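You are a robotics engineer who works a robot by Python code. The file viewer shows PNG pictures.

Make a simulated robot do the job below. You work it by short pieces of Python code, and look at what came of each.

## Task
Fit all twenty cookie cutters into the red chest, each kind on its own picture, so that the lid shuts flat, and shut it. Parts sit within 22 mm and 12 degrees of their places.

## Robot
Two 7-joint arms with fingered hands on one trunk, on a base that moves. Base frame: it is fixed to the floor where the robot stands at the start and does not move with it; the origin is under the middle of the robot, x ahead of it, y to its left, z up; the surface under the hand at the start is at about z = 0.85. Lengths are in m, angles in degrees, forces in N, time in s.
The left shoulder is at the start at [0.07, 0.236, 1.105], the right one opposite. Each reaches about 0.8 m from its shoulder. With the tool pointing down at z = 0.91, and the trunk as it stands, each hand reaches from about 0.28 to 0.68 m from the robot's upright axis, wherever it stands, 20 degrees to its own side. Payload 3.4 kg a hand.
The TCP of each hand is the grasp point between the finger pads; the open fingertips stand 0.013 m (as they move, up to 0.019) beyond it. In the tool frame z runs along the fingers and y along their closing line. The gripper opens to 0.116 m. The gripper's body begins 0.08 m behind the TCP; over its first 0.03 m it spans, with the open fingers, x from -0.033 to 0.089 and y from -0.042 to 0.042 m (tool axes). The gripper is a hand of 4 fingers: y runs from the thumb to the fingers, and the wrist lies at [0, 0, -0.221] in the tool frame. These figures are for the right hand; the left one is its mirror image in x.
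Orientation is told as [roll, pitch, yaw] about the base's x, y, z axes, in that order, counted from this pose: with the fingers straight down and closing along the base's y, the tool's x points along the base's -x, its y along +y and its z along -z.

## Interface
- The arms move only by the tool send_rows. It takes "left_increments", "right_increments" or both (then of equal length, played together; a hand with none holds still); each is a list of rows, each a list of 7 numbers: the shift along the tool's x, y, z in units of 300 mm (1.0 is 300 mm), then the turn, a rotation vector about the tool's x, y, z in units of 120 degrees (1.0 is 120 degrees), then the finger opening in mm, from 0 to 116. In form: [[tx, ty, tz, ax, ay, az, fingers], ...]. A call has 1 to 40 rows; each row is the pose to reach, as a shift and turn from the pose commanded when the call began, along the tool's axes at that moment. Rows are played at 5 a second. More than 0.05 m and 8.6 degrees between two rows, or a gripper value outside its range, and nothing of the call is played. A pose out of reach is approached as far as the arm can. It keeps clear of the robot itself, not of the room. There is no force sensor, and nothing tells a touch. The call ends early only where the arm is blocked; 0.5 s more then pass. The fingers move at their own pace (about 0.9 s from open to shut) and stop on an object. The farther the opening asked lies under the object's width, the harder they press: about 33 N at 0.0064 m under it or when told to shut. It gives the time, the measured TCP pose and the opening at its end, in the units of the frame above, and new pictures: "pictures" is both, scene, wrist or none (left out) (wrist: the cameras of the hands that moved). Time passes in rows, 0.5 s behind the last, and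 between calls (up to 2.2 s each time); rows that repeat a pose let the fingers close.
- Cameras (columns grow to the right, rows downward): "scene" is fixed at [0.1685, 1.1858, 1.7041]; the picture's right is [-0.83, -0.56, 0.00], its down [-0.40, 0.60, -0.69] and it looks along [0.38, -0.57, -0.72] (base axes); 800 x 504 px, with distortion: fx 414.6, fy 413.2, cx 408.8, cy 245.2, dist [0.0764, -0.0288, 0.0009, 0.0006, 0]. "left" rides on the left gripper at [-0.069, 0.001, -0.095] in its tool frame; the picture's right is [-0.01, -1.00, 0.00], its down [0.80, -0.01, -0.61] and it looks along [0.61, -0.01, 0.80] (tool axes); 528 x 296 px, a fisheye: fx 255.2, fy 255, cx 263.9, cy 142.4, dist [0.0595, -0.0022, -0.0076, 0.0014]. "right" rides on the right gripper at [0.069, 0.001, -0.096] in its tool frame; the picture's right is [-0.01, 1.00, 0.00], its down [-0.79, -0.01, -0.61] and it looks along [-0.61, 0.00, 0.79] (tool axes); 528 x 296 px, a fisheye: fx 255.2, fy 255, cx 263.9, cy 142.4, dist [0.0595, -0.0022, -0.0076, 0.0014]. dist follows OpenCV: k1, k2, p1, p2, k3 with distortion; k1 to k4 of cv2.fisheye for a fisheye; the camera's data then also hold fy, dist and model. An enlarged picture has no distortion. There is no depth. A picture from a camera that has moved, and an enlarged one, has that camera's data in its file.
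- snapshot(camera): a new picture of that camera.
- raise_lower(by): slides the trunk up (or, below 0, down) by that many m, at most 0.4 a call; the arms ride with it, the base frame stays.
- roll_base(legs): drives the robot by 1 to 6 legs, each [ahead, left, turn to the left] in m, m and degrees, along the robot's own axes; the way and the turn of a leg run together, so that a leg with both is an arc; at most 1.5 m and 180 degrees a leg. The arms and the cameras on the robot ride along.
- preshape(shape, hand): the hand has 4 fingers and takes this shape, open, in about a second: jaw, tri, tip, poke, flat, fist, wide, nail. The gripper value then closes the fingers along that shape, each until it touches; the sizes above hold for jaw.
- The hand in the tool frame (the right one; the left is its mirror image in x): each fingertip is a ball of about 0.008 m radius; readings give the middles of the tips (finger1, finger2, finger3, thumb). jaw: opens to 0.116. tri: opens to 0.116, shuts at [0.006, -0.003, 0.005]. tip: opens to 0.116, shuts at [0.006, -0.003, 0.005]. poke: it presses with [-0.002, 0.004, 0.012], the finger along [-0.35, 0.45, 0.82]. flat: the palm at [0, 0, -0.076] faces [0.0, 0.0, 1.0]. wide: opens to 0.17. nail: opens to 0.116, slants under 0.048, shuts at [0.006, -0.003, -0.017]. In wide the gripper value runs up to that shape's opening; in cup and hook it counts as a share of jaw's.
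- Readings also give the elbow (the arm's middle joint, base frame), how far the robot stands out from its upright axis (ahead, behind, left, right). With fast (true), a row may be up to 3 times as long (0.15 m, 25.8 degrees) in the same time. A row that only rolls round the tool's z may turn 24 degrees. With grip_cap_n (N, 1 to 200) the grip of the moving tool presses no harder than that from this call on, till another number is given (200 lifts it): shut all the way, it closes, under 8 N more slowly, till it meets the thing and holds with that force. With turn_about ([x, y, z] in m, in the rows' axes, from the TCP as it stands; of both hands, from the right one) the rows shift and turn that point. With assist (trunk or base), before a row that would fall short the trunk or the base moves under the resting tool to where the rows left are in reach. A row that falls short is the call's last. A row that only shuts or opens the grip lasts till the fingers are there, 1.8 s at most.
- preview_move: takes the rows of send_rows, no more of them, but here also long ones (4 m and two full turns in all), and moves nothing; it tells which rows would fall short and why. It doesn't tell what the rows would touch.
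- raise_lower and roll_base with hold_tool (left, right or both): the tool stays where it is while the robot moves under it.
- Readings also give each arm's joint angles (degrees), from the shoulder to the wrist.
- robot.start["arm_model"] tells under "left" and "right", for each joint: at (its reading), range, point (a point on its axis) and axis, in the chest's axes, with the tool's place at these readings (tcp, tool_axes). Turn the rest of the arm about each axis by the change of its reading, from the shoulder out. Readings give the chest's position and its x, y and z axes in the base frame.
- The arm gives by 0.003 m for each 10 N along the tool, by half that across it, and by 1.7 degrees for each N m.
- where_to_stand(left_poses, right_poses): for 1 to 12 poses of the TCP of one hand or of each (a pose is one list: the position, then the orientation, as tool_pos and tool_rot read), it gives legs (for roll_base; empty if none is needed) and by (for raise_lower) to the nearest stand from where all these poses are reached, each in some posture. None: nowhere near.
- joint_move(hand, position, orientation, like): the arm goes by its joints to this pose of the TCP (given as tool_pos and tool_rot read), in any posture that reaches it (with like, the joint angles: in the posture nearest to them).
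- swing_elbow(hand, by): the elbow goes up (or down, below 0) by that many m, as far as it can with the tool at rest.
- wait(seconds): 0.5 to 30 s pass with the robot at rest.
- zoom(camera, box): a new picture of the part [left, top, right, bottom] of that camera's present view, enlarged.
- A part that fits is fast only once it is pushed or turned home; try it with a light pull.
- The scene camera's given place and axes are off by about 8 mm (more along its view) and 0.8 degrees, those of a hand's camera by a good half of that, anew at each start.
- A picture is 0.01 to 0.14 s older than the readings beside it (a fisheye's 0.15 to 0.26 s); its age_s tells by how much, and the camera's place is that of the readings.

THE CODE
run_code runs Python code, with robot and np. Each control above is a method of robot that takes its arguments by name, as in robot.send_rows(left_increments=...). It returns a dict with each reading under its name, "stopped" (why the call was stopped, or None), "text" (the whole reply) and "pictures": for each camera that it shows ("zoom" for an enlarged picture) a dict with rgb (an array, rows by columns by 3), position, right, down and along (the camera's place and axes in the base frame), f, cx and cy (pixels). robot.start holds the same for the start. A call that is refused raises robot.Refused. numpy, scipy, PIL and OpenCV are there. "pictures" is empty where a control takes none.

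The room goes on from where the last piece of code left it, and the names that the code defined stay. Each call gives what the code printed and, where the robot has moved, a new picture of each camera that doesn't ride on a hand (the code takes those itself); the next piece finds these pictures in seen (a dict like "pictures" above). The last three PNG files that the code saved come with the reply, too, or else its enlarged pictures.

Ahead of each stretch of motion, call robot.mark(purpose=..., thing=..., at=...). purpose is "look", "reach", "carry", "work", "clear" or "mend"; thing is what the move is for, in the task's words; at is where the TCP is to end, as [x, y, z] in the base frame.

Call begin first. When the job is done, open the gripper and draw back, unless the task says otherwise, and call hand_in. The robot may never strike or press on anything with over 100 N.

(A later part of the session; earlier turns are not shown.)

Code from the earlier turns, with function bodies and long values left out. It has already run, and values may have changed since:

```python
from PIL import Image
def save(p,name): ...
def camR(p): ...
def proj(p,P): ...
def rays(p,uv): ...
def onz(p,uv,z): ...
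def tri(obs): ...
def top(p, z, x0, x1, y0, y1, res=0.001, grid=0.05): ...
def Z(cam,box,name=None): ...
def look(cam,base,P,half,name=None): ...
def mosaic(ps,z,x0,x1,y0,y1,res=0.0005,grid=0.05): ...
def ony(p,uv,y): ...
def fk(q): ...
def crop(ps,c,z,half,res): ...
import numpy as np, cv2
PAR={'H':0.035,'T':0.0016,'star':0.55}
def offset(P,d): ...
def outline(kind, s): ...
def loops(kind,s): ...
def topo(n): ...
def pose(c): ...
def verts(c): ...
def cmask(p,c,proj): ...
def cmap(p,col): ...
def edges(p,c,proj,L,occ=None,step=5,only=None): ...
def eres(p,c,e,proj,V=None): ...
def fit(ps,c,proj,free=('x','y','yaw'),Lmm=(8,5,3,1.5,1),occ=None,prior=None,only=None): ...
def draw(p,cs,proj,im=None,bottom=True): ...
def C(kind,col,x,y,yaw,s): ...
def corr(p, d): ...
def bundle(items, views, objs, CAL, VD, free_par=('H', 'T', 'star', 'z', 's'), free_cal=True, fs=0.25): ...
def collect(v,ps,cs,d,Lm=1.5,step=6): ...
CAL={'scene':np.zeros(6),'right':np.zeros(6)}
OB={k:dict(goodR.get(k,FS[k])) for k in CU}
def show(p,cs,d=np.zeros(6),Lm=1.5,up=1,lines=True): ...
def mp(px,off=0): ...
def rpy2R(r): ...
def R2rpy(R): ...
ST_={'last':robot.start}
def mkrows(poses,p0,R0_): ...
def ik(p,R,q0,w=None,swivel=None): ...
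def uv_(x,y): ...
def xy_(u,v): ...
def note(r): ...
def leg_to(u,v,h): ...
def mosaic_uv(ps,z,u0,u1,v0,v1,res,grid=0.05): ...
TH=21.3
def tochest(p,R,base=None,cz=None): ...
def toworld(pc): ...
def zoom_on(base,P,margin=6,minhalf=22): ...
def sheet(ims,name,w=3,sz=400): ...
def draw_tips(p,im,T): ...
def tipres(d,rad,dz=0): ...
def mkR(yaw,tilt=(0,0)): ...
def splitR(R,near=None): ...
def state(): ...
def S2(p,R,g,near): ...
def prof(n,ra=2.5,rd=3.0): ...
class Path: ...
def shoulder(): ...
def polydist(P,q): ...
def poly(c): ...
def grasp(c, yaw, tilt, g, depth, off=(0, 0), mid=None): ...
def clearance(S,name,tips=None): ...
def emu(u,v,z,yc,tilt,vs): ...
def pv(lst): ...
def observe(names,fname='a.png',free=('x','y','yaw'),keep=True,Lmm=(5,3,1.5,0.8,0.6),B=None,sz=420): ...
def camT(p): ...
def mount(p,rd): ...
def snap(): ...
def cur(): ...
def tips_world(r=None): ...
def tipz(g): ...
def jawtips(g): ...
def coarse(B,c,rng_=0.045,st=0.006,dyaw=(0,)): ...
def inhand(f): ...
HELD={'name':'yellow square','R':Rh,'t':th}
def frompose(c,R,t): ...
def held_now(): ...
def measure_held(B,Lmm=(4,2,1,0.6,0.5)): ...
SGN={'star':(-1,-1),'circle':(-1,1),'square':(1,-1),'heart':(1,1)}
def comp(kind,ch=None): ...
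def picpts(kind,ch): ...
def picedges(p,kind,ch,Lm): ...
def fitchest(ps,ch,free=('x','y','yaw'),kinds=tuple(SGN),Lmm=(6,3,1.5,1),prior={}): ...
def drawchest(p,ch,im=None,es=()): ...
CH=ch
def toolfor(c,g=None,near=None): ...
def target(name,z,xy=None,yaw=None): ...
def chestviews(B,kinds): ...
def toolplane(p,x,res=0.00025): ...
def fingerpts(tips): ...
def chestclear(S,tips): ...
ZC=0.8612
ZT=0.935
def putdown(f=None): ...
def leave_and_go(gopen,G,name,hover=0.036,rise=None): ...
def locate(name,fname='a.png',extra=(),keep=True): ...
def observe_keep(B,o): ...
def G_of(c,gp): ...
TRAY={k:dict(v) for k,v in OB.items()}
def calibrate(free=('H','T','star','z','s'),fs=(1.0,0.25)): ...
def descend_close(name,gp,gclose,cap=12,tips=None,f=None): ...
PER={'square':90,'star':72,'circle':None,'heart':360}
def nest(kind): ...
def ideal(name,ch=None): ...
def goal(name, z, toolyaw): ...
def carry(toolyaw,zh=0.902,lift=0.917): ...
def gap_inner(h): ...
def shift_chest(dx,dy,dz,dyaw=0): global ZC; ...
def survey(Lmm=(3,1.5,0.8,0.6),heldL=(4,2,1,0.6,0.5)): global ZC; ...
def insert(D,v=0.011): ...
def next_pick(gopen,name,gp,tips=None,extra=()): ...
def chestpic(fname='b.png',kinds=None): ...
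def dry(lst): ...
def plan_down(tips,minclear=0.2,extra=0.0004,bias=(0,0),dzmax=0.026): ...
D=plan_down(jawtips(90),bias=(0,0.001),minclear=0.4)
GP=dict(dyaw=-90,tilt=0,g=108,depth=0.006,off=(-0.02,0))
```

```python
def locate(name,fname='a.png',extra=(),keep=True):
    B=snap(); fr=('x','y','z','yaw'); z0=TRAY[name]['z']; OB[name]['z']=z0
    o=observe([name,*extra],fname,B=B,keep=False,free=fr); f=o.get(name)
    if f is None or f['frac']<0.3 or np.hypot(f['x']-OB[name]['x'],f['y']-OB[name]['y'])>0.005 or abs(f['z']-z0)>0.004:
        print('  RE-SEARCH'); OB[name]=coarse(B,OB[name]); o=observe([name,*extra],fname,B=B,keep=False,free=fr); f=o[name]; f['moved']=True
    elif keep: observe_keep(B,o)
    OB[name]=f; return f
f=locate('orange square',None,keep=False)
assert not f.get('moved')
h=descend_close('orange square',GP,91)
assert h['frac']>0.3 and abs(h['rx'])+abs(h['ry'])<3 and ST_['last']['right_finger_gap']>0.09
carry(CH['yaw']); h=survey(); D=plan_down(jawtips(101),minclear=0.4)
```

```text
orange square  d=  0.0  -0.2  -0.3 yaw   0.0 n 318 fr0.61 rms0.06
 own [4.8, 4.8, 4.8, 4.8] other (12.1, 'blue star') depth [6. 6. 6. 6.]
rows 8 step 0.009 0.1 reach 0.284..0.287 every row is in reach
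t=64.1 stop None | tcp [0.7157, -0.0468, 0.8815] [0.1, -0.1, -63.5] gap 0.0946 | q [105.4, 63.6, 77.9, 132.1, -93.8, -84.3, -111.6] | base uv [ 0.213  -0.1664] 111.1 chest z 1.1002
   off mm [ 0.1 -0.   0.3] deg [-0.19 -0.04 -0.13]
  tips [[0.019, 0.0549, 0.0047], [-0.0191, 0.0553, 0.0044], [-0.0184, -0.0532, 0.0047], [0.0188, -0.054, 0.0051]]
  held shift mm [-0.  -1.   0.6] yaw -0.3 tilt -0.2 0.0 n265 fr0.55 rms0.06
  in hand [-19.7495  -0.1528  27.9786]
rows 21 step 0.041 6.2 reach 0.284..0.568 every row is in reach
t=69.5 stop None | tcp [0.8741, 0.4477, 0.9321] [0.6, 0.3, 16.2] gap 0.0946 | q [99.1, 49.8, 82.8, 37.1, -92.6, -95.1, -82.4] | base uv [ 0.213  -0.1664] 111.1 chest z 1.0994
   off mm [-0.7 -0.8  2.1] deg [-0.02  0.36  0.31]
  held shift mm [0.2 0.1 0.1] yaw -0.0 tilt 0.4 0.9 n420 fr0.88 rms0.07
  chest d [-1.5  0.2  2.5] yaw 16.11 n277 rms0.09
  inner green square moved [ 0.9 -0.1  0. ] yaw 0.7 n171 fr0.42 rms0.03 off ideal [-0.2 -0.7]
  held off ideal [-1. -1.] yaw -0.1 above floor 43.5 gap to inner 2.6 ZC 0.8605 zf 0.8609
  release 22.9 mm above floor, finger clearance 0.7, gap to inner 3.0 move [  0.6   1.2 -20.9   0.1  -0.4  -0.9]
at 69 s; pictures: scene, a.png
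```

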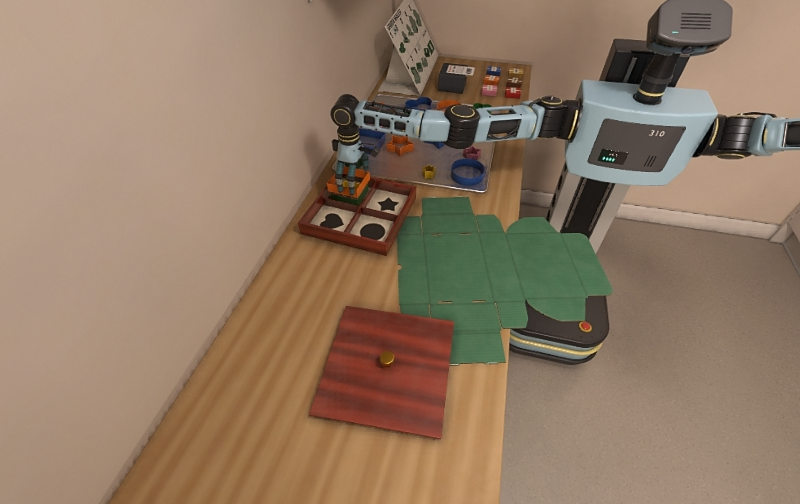

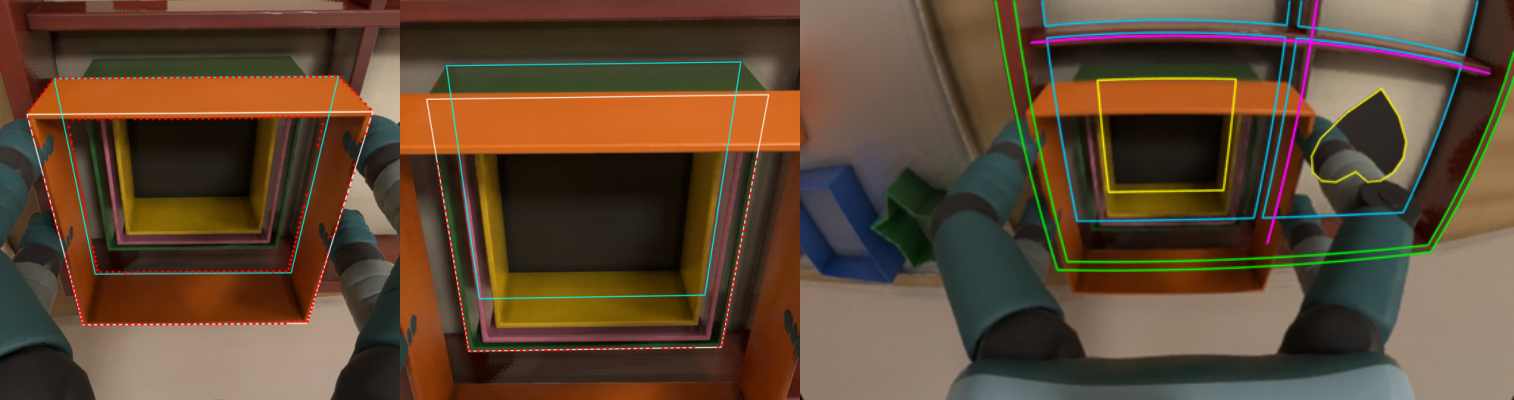

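```python
D=plan_down(jawtips(101),minclear=0.0); insert(D); h=survey()
```

```text
release 22.4 mm above floor, finger clearance 0.3, gap to inner 3.0 move [  0.6   1.2 -21.4   0.1  -0.4  -0.9]
rows 4 step 0.007 0.8 reach 0.563..0.565 every row is in reach
t=70.8 stop None | tcp [0.8738, 0.4501, 0.912] [-0.4, -0.4, 16.1] gap 0.0946 | q [95.2, 48.9, 85.2, 38.2, -91.7, -92.8, -82.4] | base uv [ 0.213  -0.1664] 111.1 chest z 1.0994
   off mm [0.4 1.3 1.3] deg [-0.17 -0.38 -0.26]
  held shift mm [0.  0.1 0. ] yaw -0.0 tilt -0.3 -0.2 n323 fr0.68 rms0.09
  chest d [ 0.4 -0.8 -1.4] yaw 16.03 n275 rms0.09
  inner green square moved [ 0.1 -0.3 -1.9] yaw 0.4 n59 fr0.18 rms0.05 off ideal [-0.1 -0.9]
  held off ideal [0.5 0.4] yaw -0.1 above floor 26.4 gap to inner 2.1 ZC 0.8572 zf 0.8596
at 71 s; pictures: scene, a.png
```

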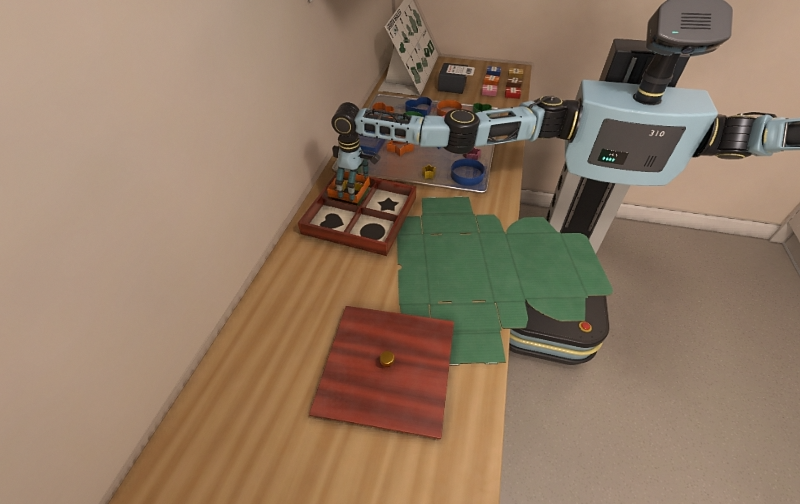

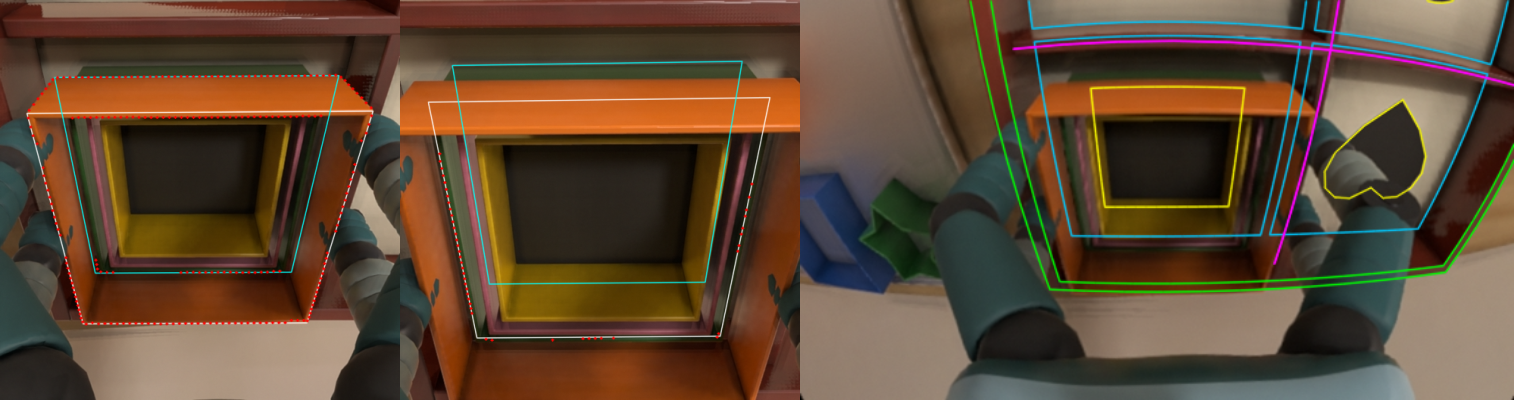

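```python
ZC=CH['zf']-0.0003; OB['green square']['z']=ZC
import inspect
_sv=survey
def survey(Lmm=(3,1.5,0.8,0.6),heldL=(4,2,1,0.6,0.5)):
    global ZC
    name=HELD['name']; kind=OB[name]['kind']; B=snap(); h,p=measure_held(B,heldL); ims=[show(p,[h],CAL['right'],Lm=0.6)]
    ks=[k for k in SGN if len(nest(k))<2]; okc=False
    if ks:
        ps=chestviews(B,ks); ch,es=fitchest(ps,CH,('x','y','yaw','zf'),kinds=ks,Lmm=(5,3,1.5,1),prior={'x':.1,'y':.1,'yaw':.5,'zf':.2})
        d=np.array([ch[k]-CH[k] for k in('x','y','zf')]); print('  chest d',(d*1e3).round(1),'yaw %.2f n%d rms%.2f'%(ch['yaw'],ch['n'],ch['rms']))
        if ch['n']>100 and ch['rms']<0.2 and np.abs(d).max()<0.006: shift_chest(*d,ch['yaw']-CH['yaw']); okc=True
    for k in nest(kind)[-1:]:
        c=OB[k]; q=zoom_on(B,verts(c),margin=10); qc=corr(q,CAL['right']); occ=cv2.dilate(cmask(qc,h,proj),np.ones((7,7),np.uint8))
        f=fit([qc],c,proj,('x','y','z','yaw'),Lmm=Lmm,occ=[occ],prior={'x':.1,'y':.1,'yaw':.1,'z':.3})
        good=f['n']>50 and f['frac']>0.27
        print('  inner %s moved'%k,(np.array([f[a]-c[a] for a in 'xyz'])*1e3).round(1),'yaw %.1f n%d fr%.2f rms%.2f'%(f['yaw']-c['yaw'],f['n'],f['frac'],f['rms']),'off ideal',((np.array([f['x'],f['y']])-ideal(k))*1e3).round(1),'' if good else 'NOT USED')
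        if good:
            if not okc: shift_chest(*[f[a]-c[a] for a in 'xyz'])
            OB[k]=f; ZC=f['z']
        ST_['inner_ok']=good
        ims.append(show(q,[f],CAL['right'],Lm=0.6))
    e=np.array([h['x'],h['y']])-ideal(name); per=PER[kind]
    print('  held off ideal',(e*1e3).round(1),'yaw',None if per is None else round((h['yaw']-CH['yaw']+per/2)%per-per/2,1),'above floor %.1f'%((h['z']-ZC)*1e3),'gap to inner %.1f'%gap_inner(h),'ZC %.4f zf %.4f'%(ZC,CH['zf']))
    ims=[cv2.resize(i,(400,400),interpolation=cv2.INTER_AREA) for i in ims]+[cv2.resize(drawchest(corr(B,CAL['right']),CH),(714,400))]
    Image.fromarray(np.hstack(ims)).save('a.png'); return h
GP=dict(dyaw=0,tilt=1.5,g=116,depth=0.0055,off=(-0.026,0))
f=next_pick(101,'blue square',GP,extra=('pink circle','green star')); chestpic()
```

```text
own [3.8, 3.8, 3.8, 3.8] other (4.1, 'green star') depth [6. 5. 5. 6.]
rows 12 step 0.039 0.2 reach 0.546..0.565 every row is in reach
t=74.3 stop None | tcp [1.0154, 0.1809, 0.9156] [0.4, -1.5, 17.9] gap 0.1139 | q [108.1, 81.0, 68.5, 36.2, -87.6, -93.1, -114.4] | base uv [ 0.213  -0.1664] 111.1 chest z 1.1002
   off mm [ 0.3  1.4 -2.5] deg [0.27 0.39 0.13]
  blue square    d= -0.1   0.0  -0.5 yaw   0.0 n 314 fr0.61 rms0.05
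  pink circle    d= -0.1   0.2  -0.2 yaw   0.0 n 155 fr0.46 rms0.08
  green star     d=  0.3   0.4  -1.0 yaw  -0.1 n  77 fr0.23 rms0.07
at 74 s; pictures: scene, a.png, b.png
```

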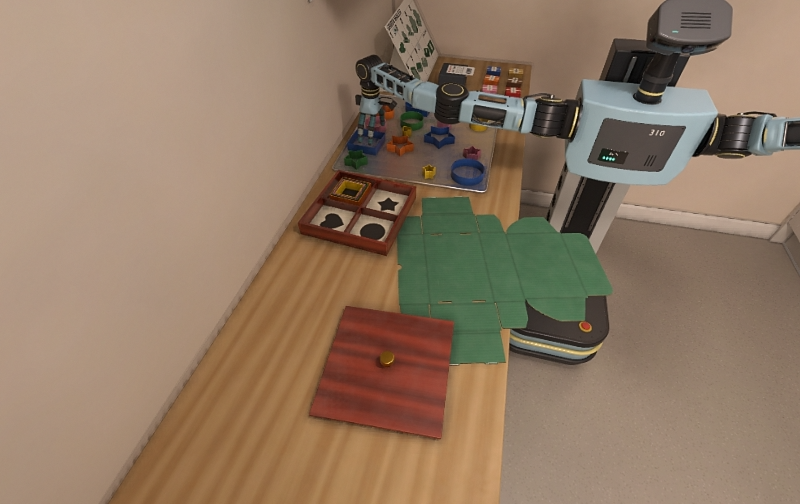

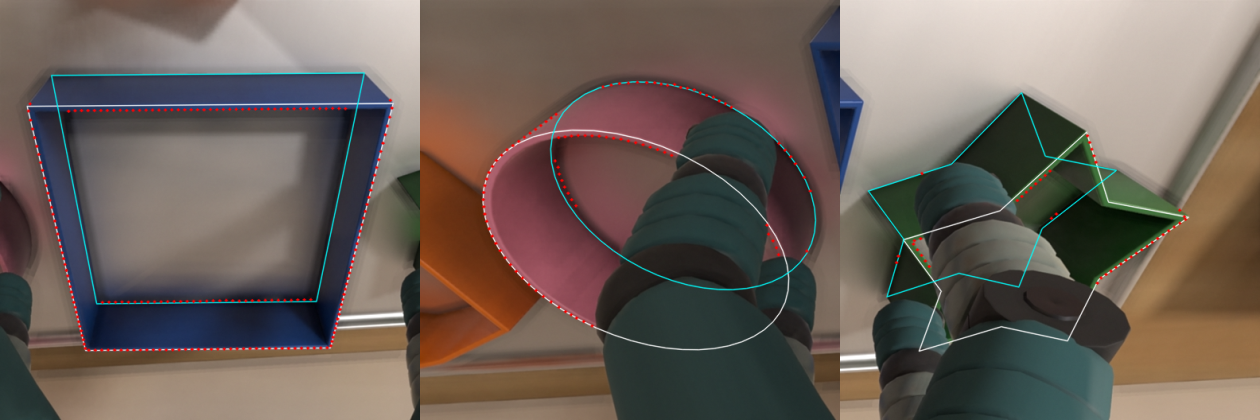

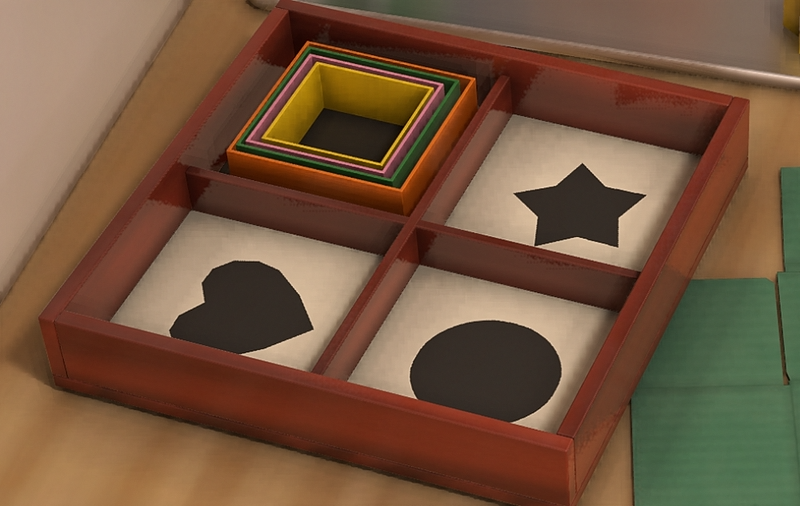

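```python
h=descend_close('blue square',GP,101)
assert h['frac']>0.3 and abs(h['rx'])+abs(h['ry'])<3 and ST_['last']['right_finger_gap']>0.1
carry(CH['yaw']); h=survey(); D=plan_down(jawtips(111),minclear=0.0)
```

```text
own [3.8, 3.8, 3.8, 3.8] other (4.0, 'green star') depth [6. 5. 5. 6.]
rows 8 step 0.009 0.1 reach 0.563..0.564 every row is in reach
t=76.8 stop None | tcp [1.0157, 0.1796, 0.8836] [-0.2, -1.6, 17.5] gap 0.1064 | q [107.8, 81.0, 78.9, 36.3, -96.2, -86.9, -113.7] | base uv [ 0.213  -0.1664] 111.1 chest z 1.1003
   off mm [0.7 0.  2. ] deg [-0.14 -0.16 -0.16]
  tips [[0.0189, 0.0594, 0.0056], [-0.0189, 0.0598, 0.0049], [-0.0187, -0.0594, 0.0052], [0.019, -0.0604, 0.005]]
  held shift mm [-0.3  0.5  1.8] yaw 0.2 tilt 0.1 0.0 n248 fr0.52 rms0.06
  in hand [-23.8796   0.0904  31.114 ]
rows 16 step 0.039 0.2 reach 0.542..0.567 every row is in reach
t=80.2 stop None | tcp [0.8698, 0.4455, 0.9304] [-0.3, -1.5, 15.7] gap 0.1064 | q [95.2, 45.2, 81.8, 45.0, -89.7, -94.2, -85.0] | base uv [ 0.213  -0.1664] 111.1 chest z 1.1038
   off mm [ 0.6 -1.3 -2.1] deg [ 0.01 -0.04 -0.01]
  held shift mm [-0.2  0.1 -0.3] yaw -0.1 tilt -0.2 0.6 n321 fr0.69 rms0.05
  chest d [ 2.1  1.5 -1.4] yaw 16.16 n279 rms0.10
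  inner orange square moved [-4.3 -1.2  0.8] yaw 0.1 n158 fr0.38 rms0.05 off ideal [-3.7 -0.8] 
  held off ideal [-0.1 -2.7] yaw -0.2 above floor 39.2 gap to inner 0.4 ZC 0.8586 zf 0.8582
  release 19.4 mm above floor, finger clearance 0.1, gap to inner 2.7 move [ -3.1   1.8 -20.1   0.2   0.2  -0.6]
at 80 s; pictures: scene, a.png
```

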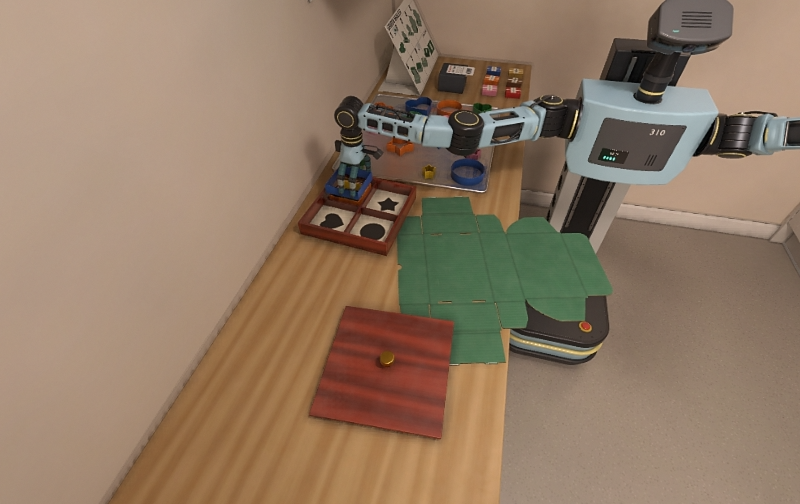

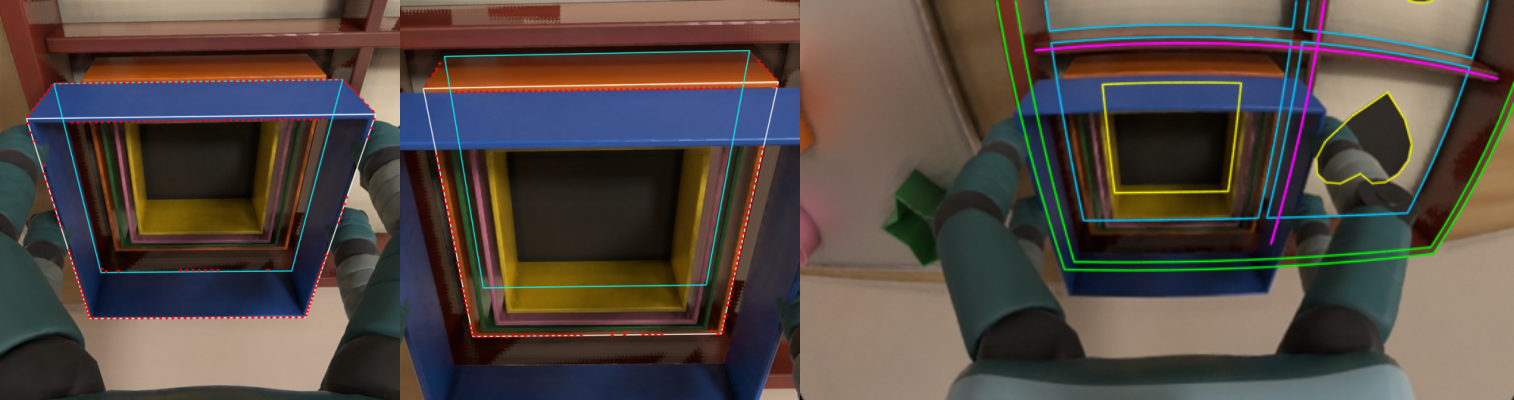

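```python
insert(D); h=survey()
```

```text
rows 4 step 0.009 0.5 reach 0.553..0.557 every row is in reach
t=81.3 stop None | tcp [0.8675, 0.448, 0.9126] [-0.2, -1.9, 16.2] gap 0.1068 | q [92.3, 43.8, 84.2, 47.1, -88.6, -92.2, -86.0] | base uv [ 0.213  -0.1664] 111.1 chest z 1.1039
   off mm [-0.8  0.4  4. ] deg [0.33 0.04 0.24]
  held shift mm [-0.1 -0.   0.2] yaw -0.0 tilt 0.0 0.1 n248 fr0.53 rms0.06
  chest d [-1.1 -1.7 -3. ] yaw 16.12 n277 rms0.15
  inner orange square moved [0.1 0.  0.1] yaw -0.1 n59 fr0.21 rms0.03 off ideal [-3.6 -0.8] NOT USED
  held off ideal [-3.2  0.2] yaw 0.3 above floor 23.7 gap to inner 2.5 ZC 0.8556 zf 0.8551
at 81 s; pictures: scene, a.png
```

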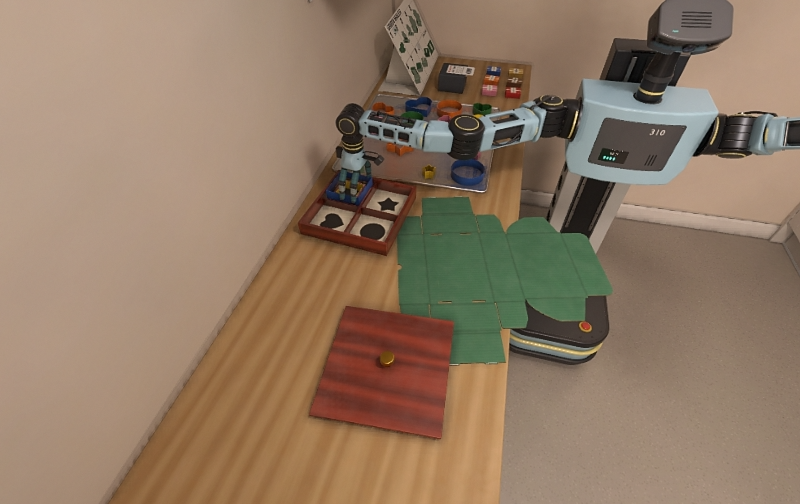

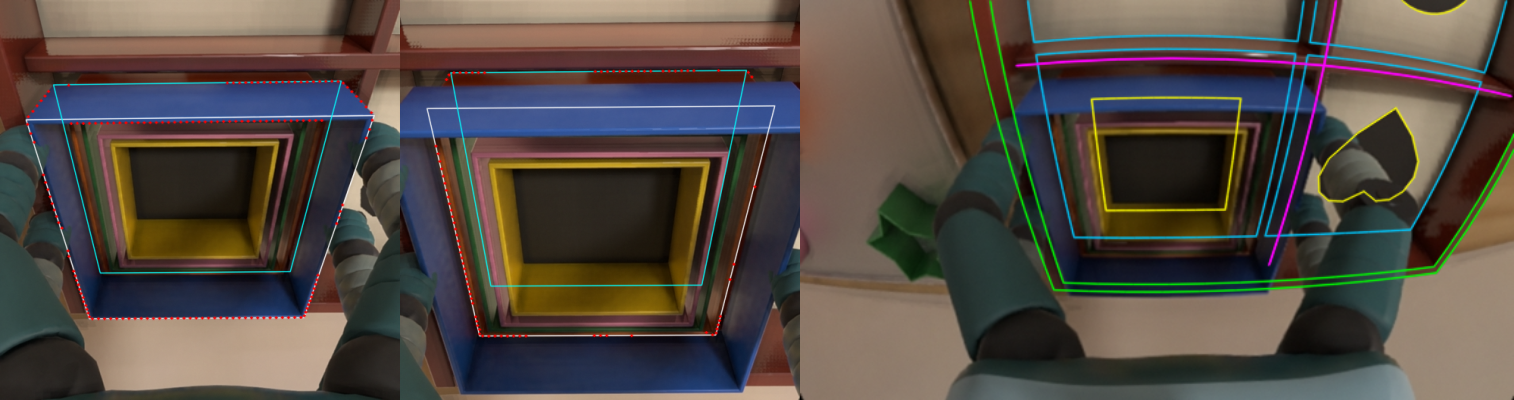

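```python
shift_chest(0.8135-CH['x'],0.4973-CH['y'],0.8592-CH['zf'])
def insert(D,v=0.011):
    name=HELD['name']; P=Path(); zb=D[2]-( toolfor(goal(name,ZC,state()[3]))[2]-ZC)
    top_=ZC+PAR['H']+0.005; A=D.copy(); A[2]=min(state()[2],D[2]+max(0,top_-zb))
    lat=np.linalg.norm((D-state())[:2]); ang=np.linalg.norm((D-state())[3:6])
    if nest(OB[name]['kind']) and (lat>0.0008 or ang>0.7): P.to(A,n=2 if lat<0.008 else 3,ra=0.5,rd=1.5)
    P.to(D,v=v,ra=1.5,rd=2.0).hold(1); P.go()
def leave_and_go(gopen,G,name,hover=0.036,rise=None):
    S=state(); up=max(ZT,S[2]+0.025) if rise is None else rise
    P=Path().grip(gopen).z(up,v=0.024,rd=1.5)
    Hv=G.copy(); Hv[2]=up; P.to(Hv,lap=1); P.z(G[2]+hover,lap=3,n=3).hold(1)
    robot.mark(purpose='reach',thing=name+' cookie cutter',at=G[:3].tolist())
    P.go()
GP=dict(yaw=CH['yaw']-45,tilt=0,g=74,depth=0.008,off=(0,0))
f=next_pick(114,'yellow circle',GP,extra=('green heart','pink heart')); chestpic()
```

```text
own [4.5, 4.4, 4.5, 4.4] other (18.3, 'green heart') depth [8. 8. 8. 8.]
rows 20 step 0.042 3.0 reach 0.347..0.552 every row is in reach
t=86.8 stop None | tcp [0.7625, -0.1626, 0.915] [0.1, -0.2, -29.0] gap 0.0729 | q [98.9, 91.6, 75.9, 107.2, -91.0, -95.2, -148.8] | base uv [ 0.213  -0.1664] 111.1 chest z 1.1064
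   off mm [-3.9  3.  -0.6] deg [-0.12 -0.01 -0.22]
  yellow circle  d=  1.3  -1.5  -1.4 yaw   0.0 n 271 fr0.65 rms0.05
  green heart    d=  0.9  -0.9   0.2 yaw   0.3 n 168 fr0.43 rms0.04
  pink heart     d=114.8  10.9 -113.2 yaw   1.5 n  23 fr0.14 rms0.20
at 87 s; pictures: scene, a.png, b.png
```

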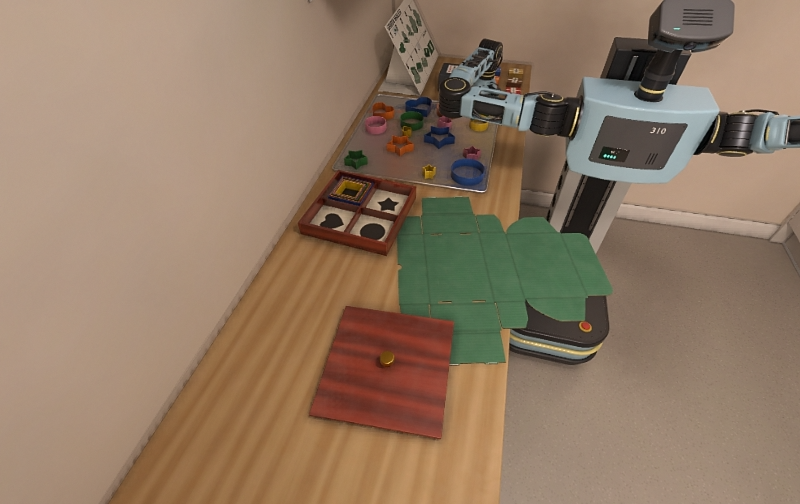

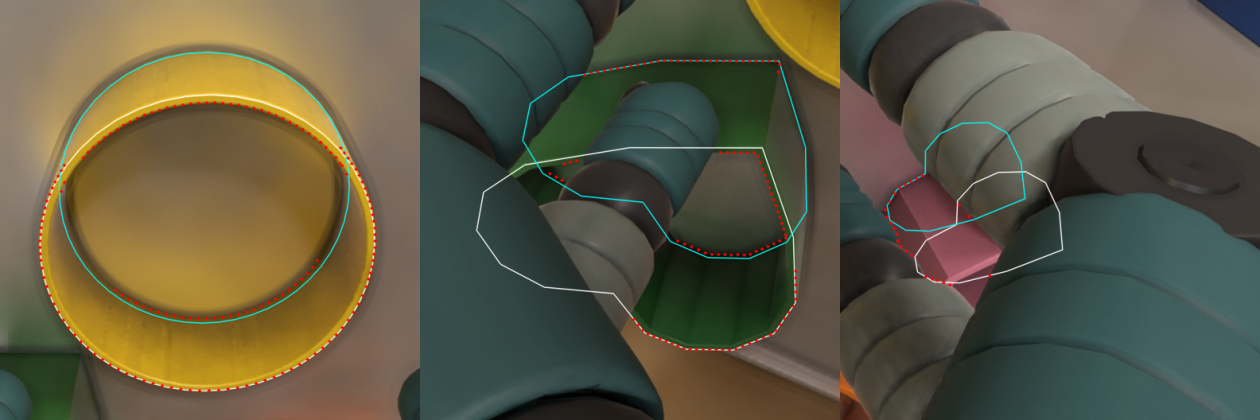

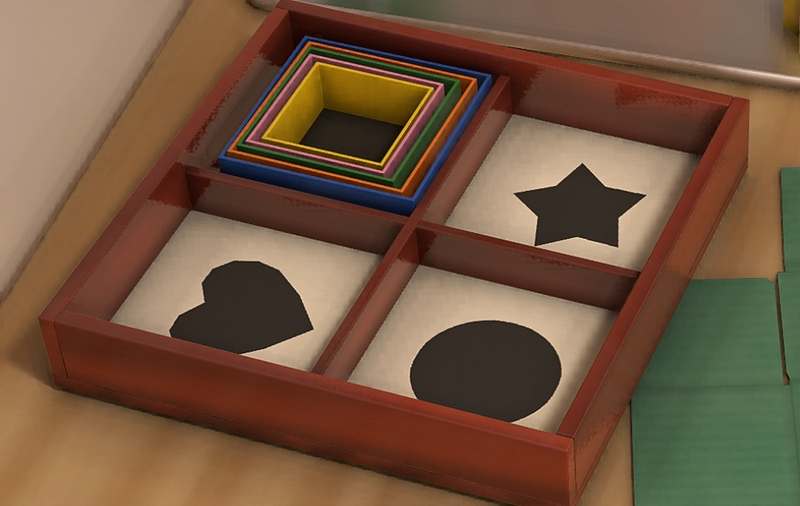

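```python
h=descend_close('yellow circle',GP,57)
assert h['frac']>0.3 and abs(h['rx'])+abs(h['ry'])<3 and ST_['last']['right_finger_gap']>0.055
carry(CH['yaw']-45); h=survey(); D=plan_down(jawtips(70),minclear=0.8)
```

```text
own [4.5, 4.4, 4.5, 4.4] other (16.5, 'green heart') depth [8. 8. 8. 8.]
rows 8 step 0.010 0.1 reach 0.386..0.391 every row is in reach
t=89.9 stop None | tcp [0.7693, -0.1685, 0.8776] [-0.2, 0.0, -28.9] gap 0.0587 | q [102.2, 92.2, 78.8, 105.2, -89.5, -89.1, -147.4] | base uv [ 0.213  -0.1664] 111.1 chest z 1.1064
   off mm [ 1.6 -1.4 -0.6] deg [-0.02 -0.18  0.1 ]
  tips [[0.0193, 0.0392, 0.0049], [-0.0189, 0.0342, 0.0047], [-0.0191, -0.0332, 0.0052], [0.0188, -0.0392, 0.0042]]
  held shift mm [-1.8  0.7  1.3] yaw 0.0 tilt -0.1 0.4 n256 fr0.64 rms0.04
  in hand [ 2.6808  0.101  25.0426]
rows 26 step 0.040 0.0 reach 0.307..0.548 every row is in reach
t=96.4 stop None | tcp [0.737, 0.5387, 0.9302] [0.3, 0.0, -28.9] gap 0.0577 | q [91.9, 25.8, 82.1, 51.0, -86.7, -96.2, -26.7] | base uv [ 0.213  -0.1664] 111.1 chest z 1.1077
   off mm [ 0.7 -1.   3.2] deg [-0.02  0.16  0.04]
  held shift mm [ 0.3 -0.3  0.3] yaw 0.0 tilt 0.3 -0.3 n293 fr0.75 rms0.06
  chest d [ 0.9 -1.9 -0. ] yaw 15.90 n186 rms0.08
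  held off ideal [0.9 0.4] yaw None above floor 44.0 gap to inner 99.0 ZC 0.8597 zf 0.8592
  release 0.4 mm above floor, finger clearance 7.3, gap to inner 99.0 move [ -0.8  -0.2 -43.6   0.   -0.3   0.3]
at 96 s; pictures: scene, a.png
```

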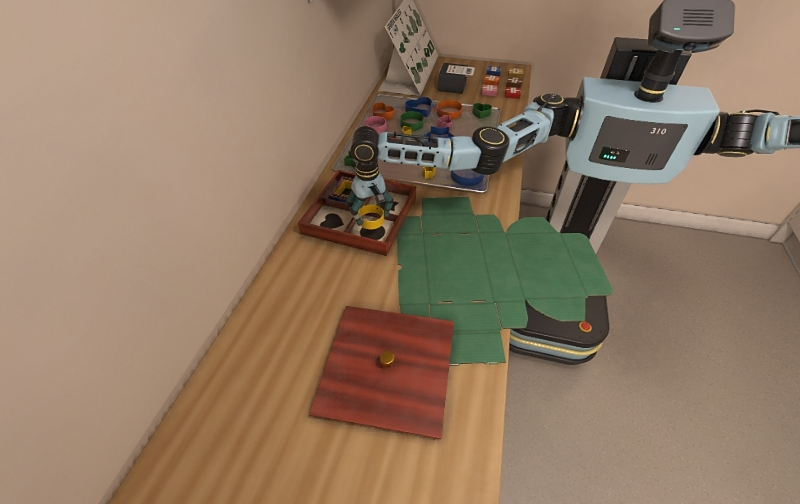

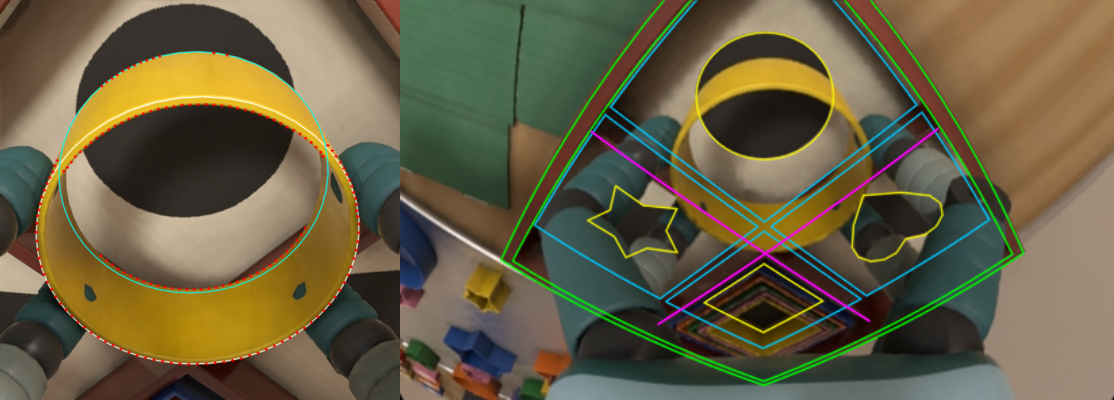

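```python
insert(D); h=survey()
for yw in (-30,-21,-12,-5):
    GP=dict(yaw=TH+yw,tilt=16,g=84,depth=0.0105,off=(0,0)); G=G_of(OB['pink circle'],GP); print(yw,round(np.linalg.norm(G[:3]-0.221*mkR(G[3],G[4:6])[:,2]-shoulder()),3),end=''); clearance(G,'pink circle')
```

```text
rows 7 step 0.010 0.1 reach 0.546..0.546 every row is in reach
t=98.4 stop None | tcp [0.7389, 0.5387, 0.8866] [0.2, 0.0, -28.9] gap 0.0585 | q [89.1, 25.2, 88.2, 52.0, -87.8, -91.0, -27.0] | base uv [ 0.213  -0.1664] 111.1 chest z 1.106
   off mm [1.8 0.2 1.8] deg [ 0.06  0.32 -0.07]
  held shift mm [ 0.3 -0.  -0.4] yaw 0.0 tilt 0.4 0.0 n300 fr0.77 rms0.07
  chest d [-0.4  0.3  1.2] yaw 15.99 n56 rms0.05
  held off ideal [0.2 0.1] yaw None above floor 1.4 gap to inner 99.0 ZC 0.8597 zf 0.8592
-30 0.566 own [4.0, 4.1, 4.0, 4.1] other (7.9, 'orange heart') depth [15.7  5.3  5.3 15.7]
-21 0.565 own [4.0, 4.0, 4.0, 4.0] other (5.2, 'orange heart') depth [15.7  5.3  5.3 15.7]
-12 0.566 own [4.1, 4.0, 4.1, 4.0] other (3.7, 'orange heart') depth [15.7  5.3  5.3 15.7]
-5 0.567 own [4.0, 4.0, 4.0, 4.0] other (3.5, 'orange heart') depth [15.7  5.3  5.3 15.7]
at 98 s; pictures: scene, a.png
```

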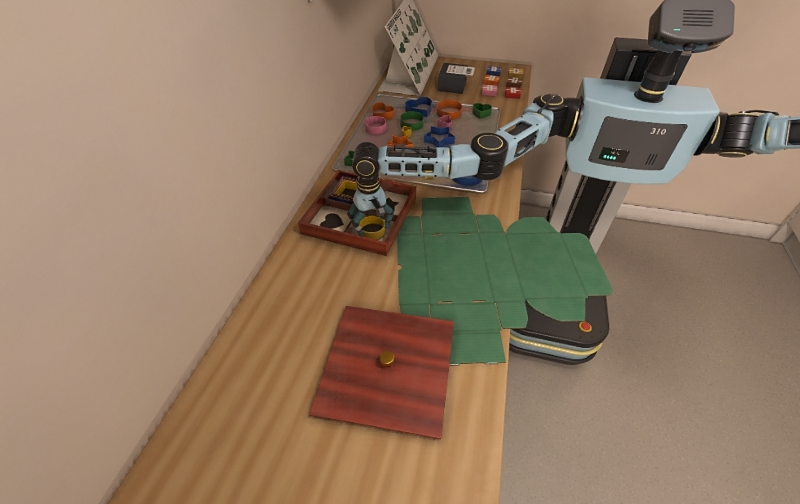

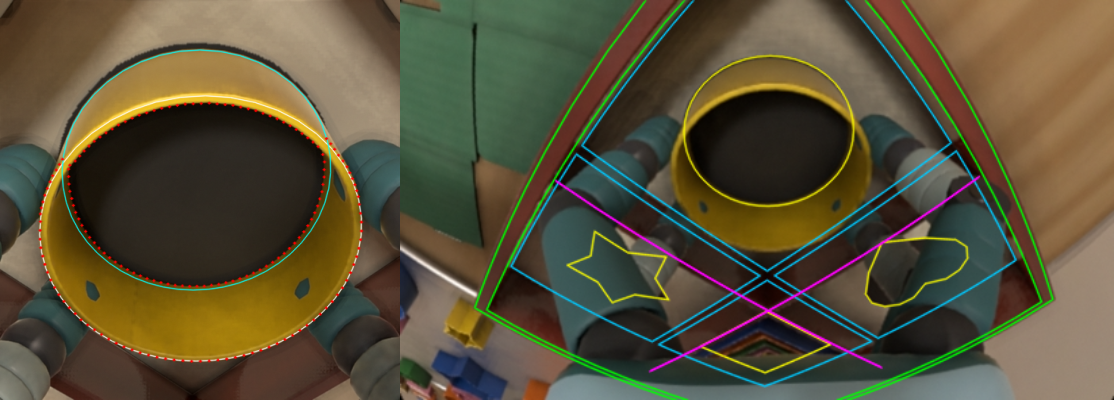

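```python
GP=dict(yaw=TH-28,tilt=16,g=84,depth=0.0105,off=(0,0))
f=next_pick(72,'pink circle',GP,extra=('orange heart',))
if f['frac']>0.4 and not f.get('moved'): h=descend_close('pink circle',GP,67)
def bestyaw(tips,rng_):
    name=HELD['name']
    for y in rng_:
        D=toolfor(goal(name,ZC+0.001,y),near=y); print('%.0f:%.1f/%.3f'%(y,chestclear(D,tips)+0.5,np.linalg.norm(D[:3]-0.221*mkR(D[3],D[4:6])[:,2]-shoulder())),end='  ')
    print()
bestyaw(jawtips(79),CH['yaw']+np.arange(-50,51,10))
```

```text
own [4.0, 4.0, 4.0, 4.0] other (7.2, 'orange heart') depth [15.7  5.3  5.3 15.7]
rows 21 step 0.042 2.0 reach 0.488..0.565 every row is in reach
t=103.6 stop None | tcp [1.0818, 0.0791, 0.9121] [-0.5, -15.5, -6.7] gap 0.0849 | q [91.8, 92.0, 81.7, 33.7, -82.9, -78.2, -97.6] | base uv [ 0.2129 -0.1664] 111.1 chest z 1.1077
   off mm [ 0.1  0.3 -0.8] deg [-0.07 -0.44  0.56]
  pink circle    d=  3.3  -2.7  -0.1 yaw   0.0 n 341 fr0.87 rms0.07
  orange heart   d=  3.1  -2.0  -0.3 yaw  -0.2 n 120 fr0.35 rms0.07
 own [4.0, 4.0, 4.0, 4.0] other (3.1, 'orange heart') depth [15.7  5.3  5.3 15.7]
rows 8 step 0.009 0.2 reach 0.568..0.569 every row is in reach
t=106.5 stop None | tcp [1.0841, 0.0775, 0.8768] [0.1, -16.1, -6.4] gap 0.0688 | q [98.2, 91.8, 86.3, 34.8, -90.8, -71.3, -99.4] | base uv [ 0.213  -0.1664] 111.1 chest z 1.1077
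   off mm [-0.9  1.3 -0. ] deg [ 0.31  0.17 -0.12]
  tips [[0.0197, 0.0443, 0.0047], [-0.0189, 0.0402, 0.0045], [-0.0187, -0.0398, 0.0055], [0.0191, -0.043, 0.0052]]
  held shift mm [-3.1  0.9  1.9] yaw 0.0 tilt -0.2 -0.8 n327 fr0.85 rms0.05
  in hand [ 6.5091  0.3646 21.8105]
-34:-1.6/0.552  -24:-0.7/0.542  -14:-2.4/0.532  -4:-2.6/0.523  6:-1.1/0.514  16:2.0/0.506  26:0.4/0.499  36:-0.6/0.494  46:-0.1/0.491  56:1.9/0.490  66:-0.7/0.490
at 107 s; pictures: scene, a.png
```

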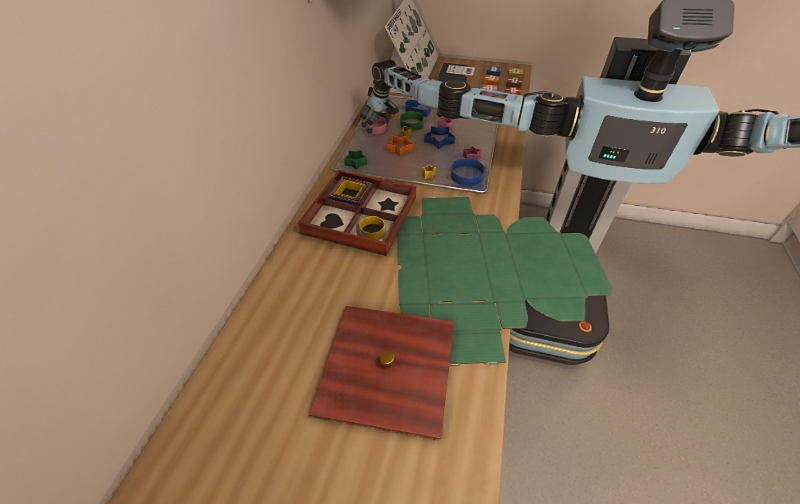

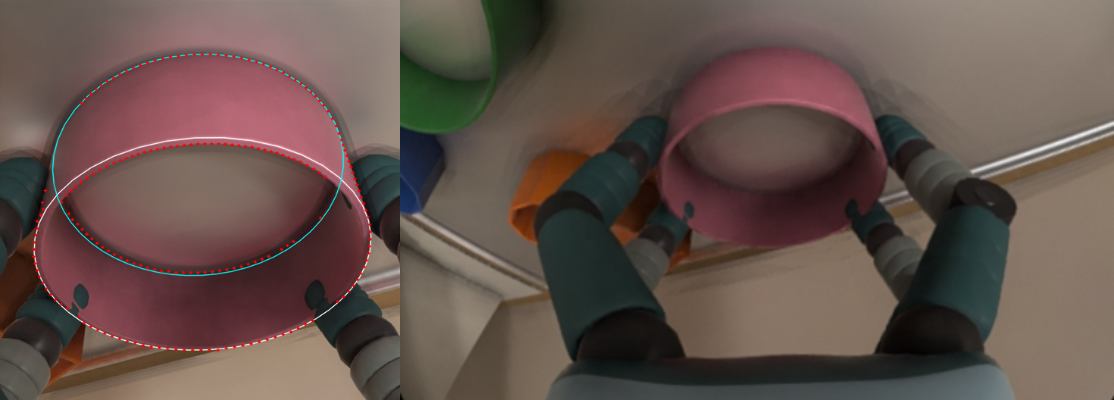

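```python
carry(CH['yaw']+1); h=survey(); D=plan_down(jawtips(79),minclear=0.8)
```

```text
rows 22 step 0.042 1.7 reach 0.457..0.567 every row is in reach
t=111.6 stop None | tcp [0.7385, 0.5405, 0.924] [0.4, -15.6, 16.5] gap 0.0687 | q [85.1, 11.8, 78.7, 70.5, -84.4, -84.8, -76.6] | base uv [ 0.213  -0.1664] 111.1 chest z 1.107
   off mm [ 2.7  1.2 -0.8] deg [-0.33  0.17 -0.34]
  held shift mm [ 0.6 -0.4  0.3] yaw 0.0 tilt 0.4 -1.4 n300 fr0.80 rms0.04
  chest d [0.7 3.2 1.7] yaw 16.01 n98 rms0.08
  inner yellow circle moved [0.4 3.5 0.8] yaw 0.0 n145 fr0.58 rms0.09 off ideal [0.5 3.6] 
  held off ideal [ 1.7 -1.6] yaw None above floor 41.5 gap to inner 1.1 ZC 0.8605 zf 0.8600
  release 0.4 mm above floor, finger clearance 1.8, gap to inner 3.1 move [ -1.1   1.7 -41.1  -0.   -0.4   1.4]
at 112 s; pictures: scene, a.png
```

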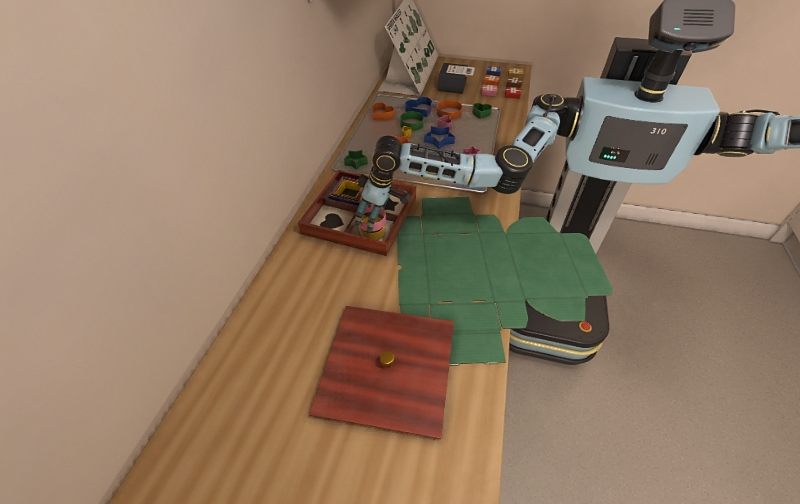

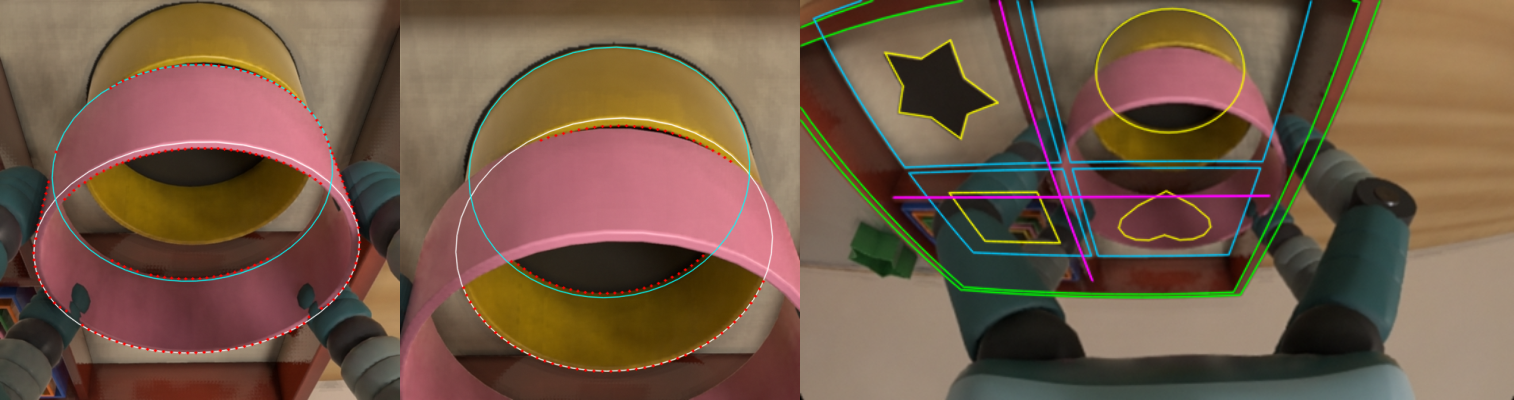

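```python
insert(D); h=survey()
```

```text
rows 8 step 0.010 1.1 reach 0.507..0.511 every row is in reach
t=113.5 stop None | tcp [0.7377, 0.5422, 0.8834] [0.4, -14.1, 16.5] gap 0.0684 | q [83.1, 12.3, 83.2, 69.2, -83.5, -81.3, -75.9] | base uv [ 0.213  -0.1664] 111.1 chest z 1.1052
   off mm [ 1.6 -1.   0.1] deg [-0.02  0.05 -0.09]
  held shift mm [ 0.   0.  -0.1] yaw 0.0 tilt 0.3 -0.5 n203 fr0.54 rms0.04
  chest d [ 0.4 -0.8 -0.1] yaw 16.00 n169 rms0.09
  inner yellow circle moved [ 0.8  0.3 -1.9] yaw 0.0 n135 fr0.99 rms0.03 off ideal [1.  0.4] 
  held off ideal [1.5 0. ] yaw None above floor 2.8 gap to inner 2.6 ZC 0.8585 zf 0.8599
at 113 s; pictures: scene, a.png
```

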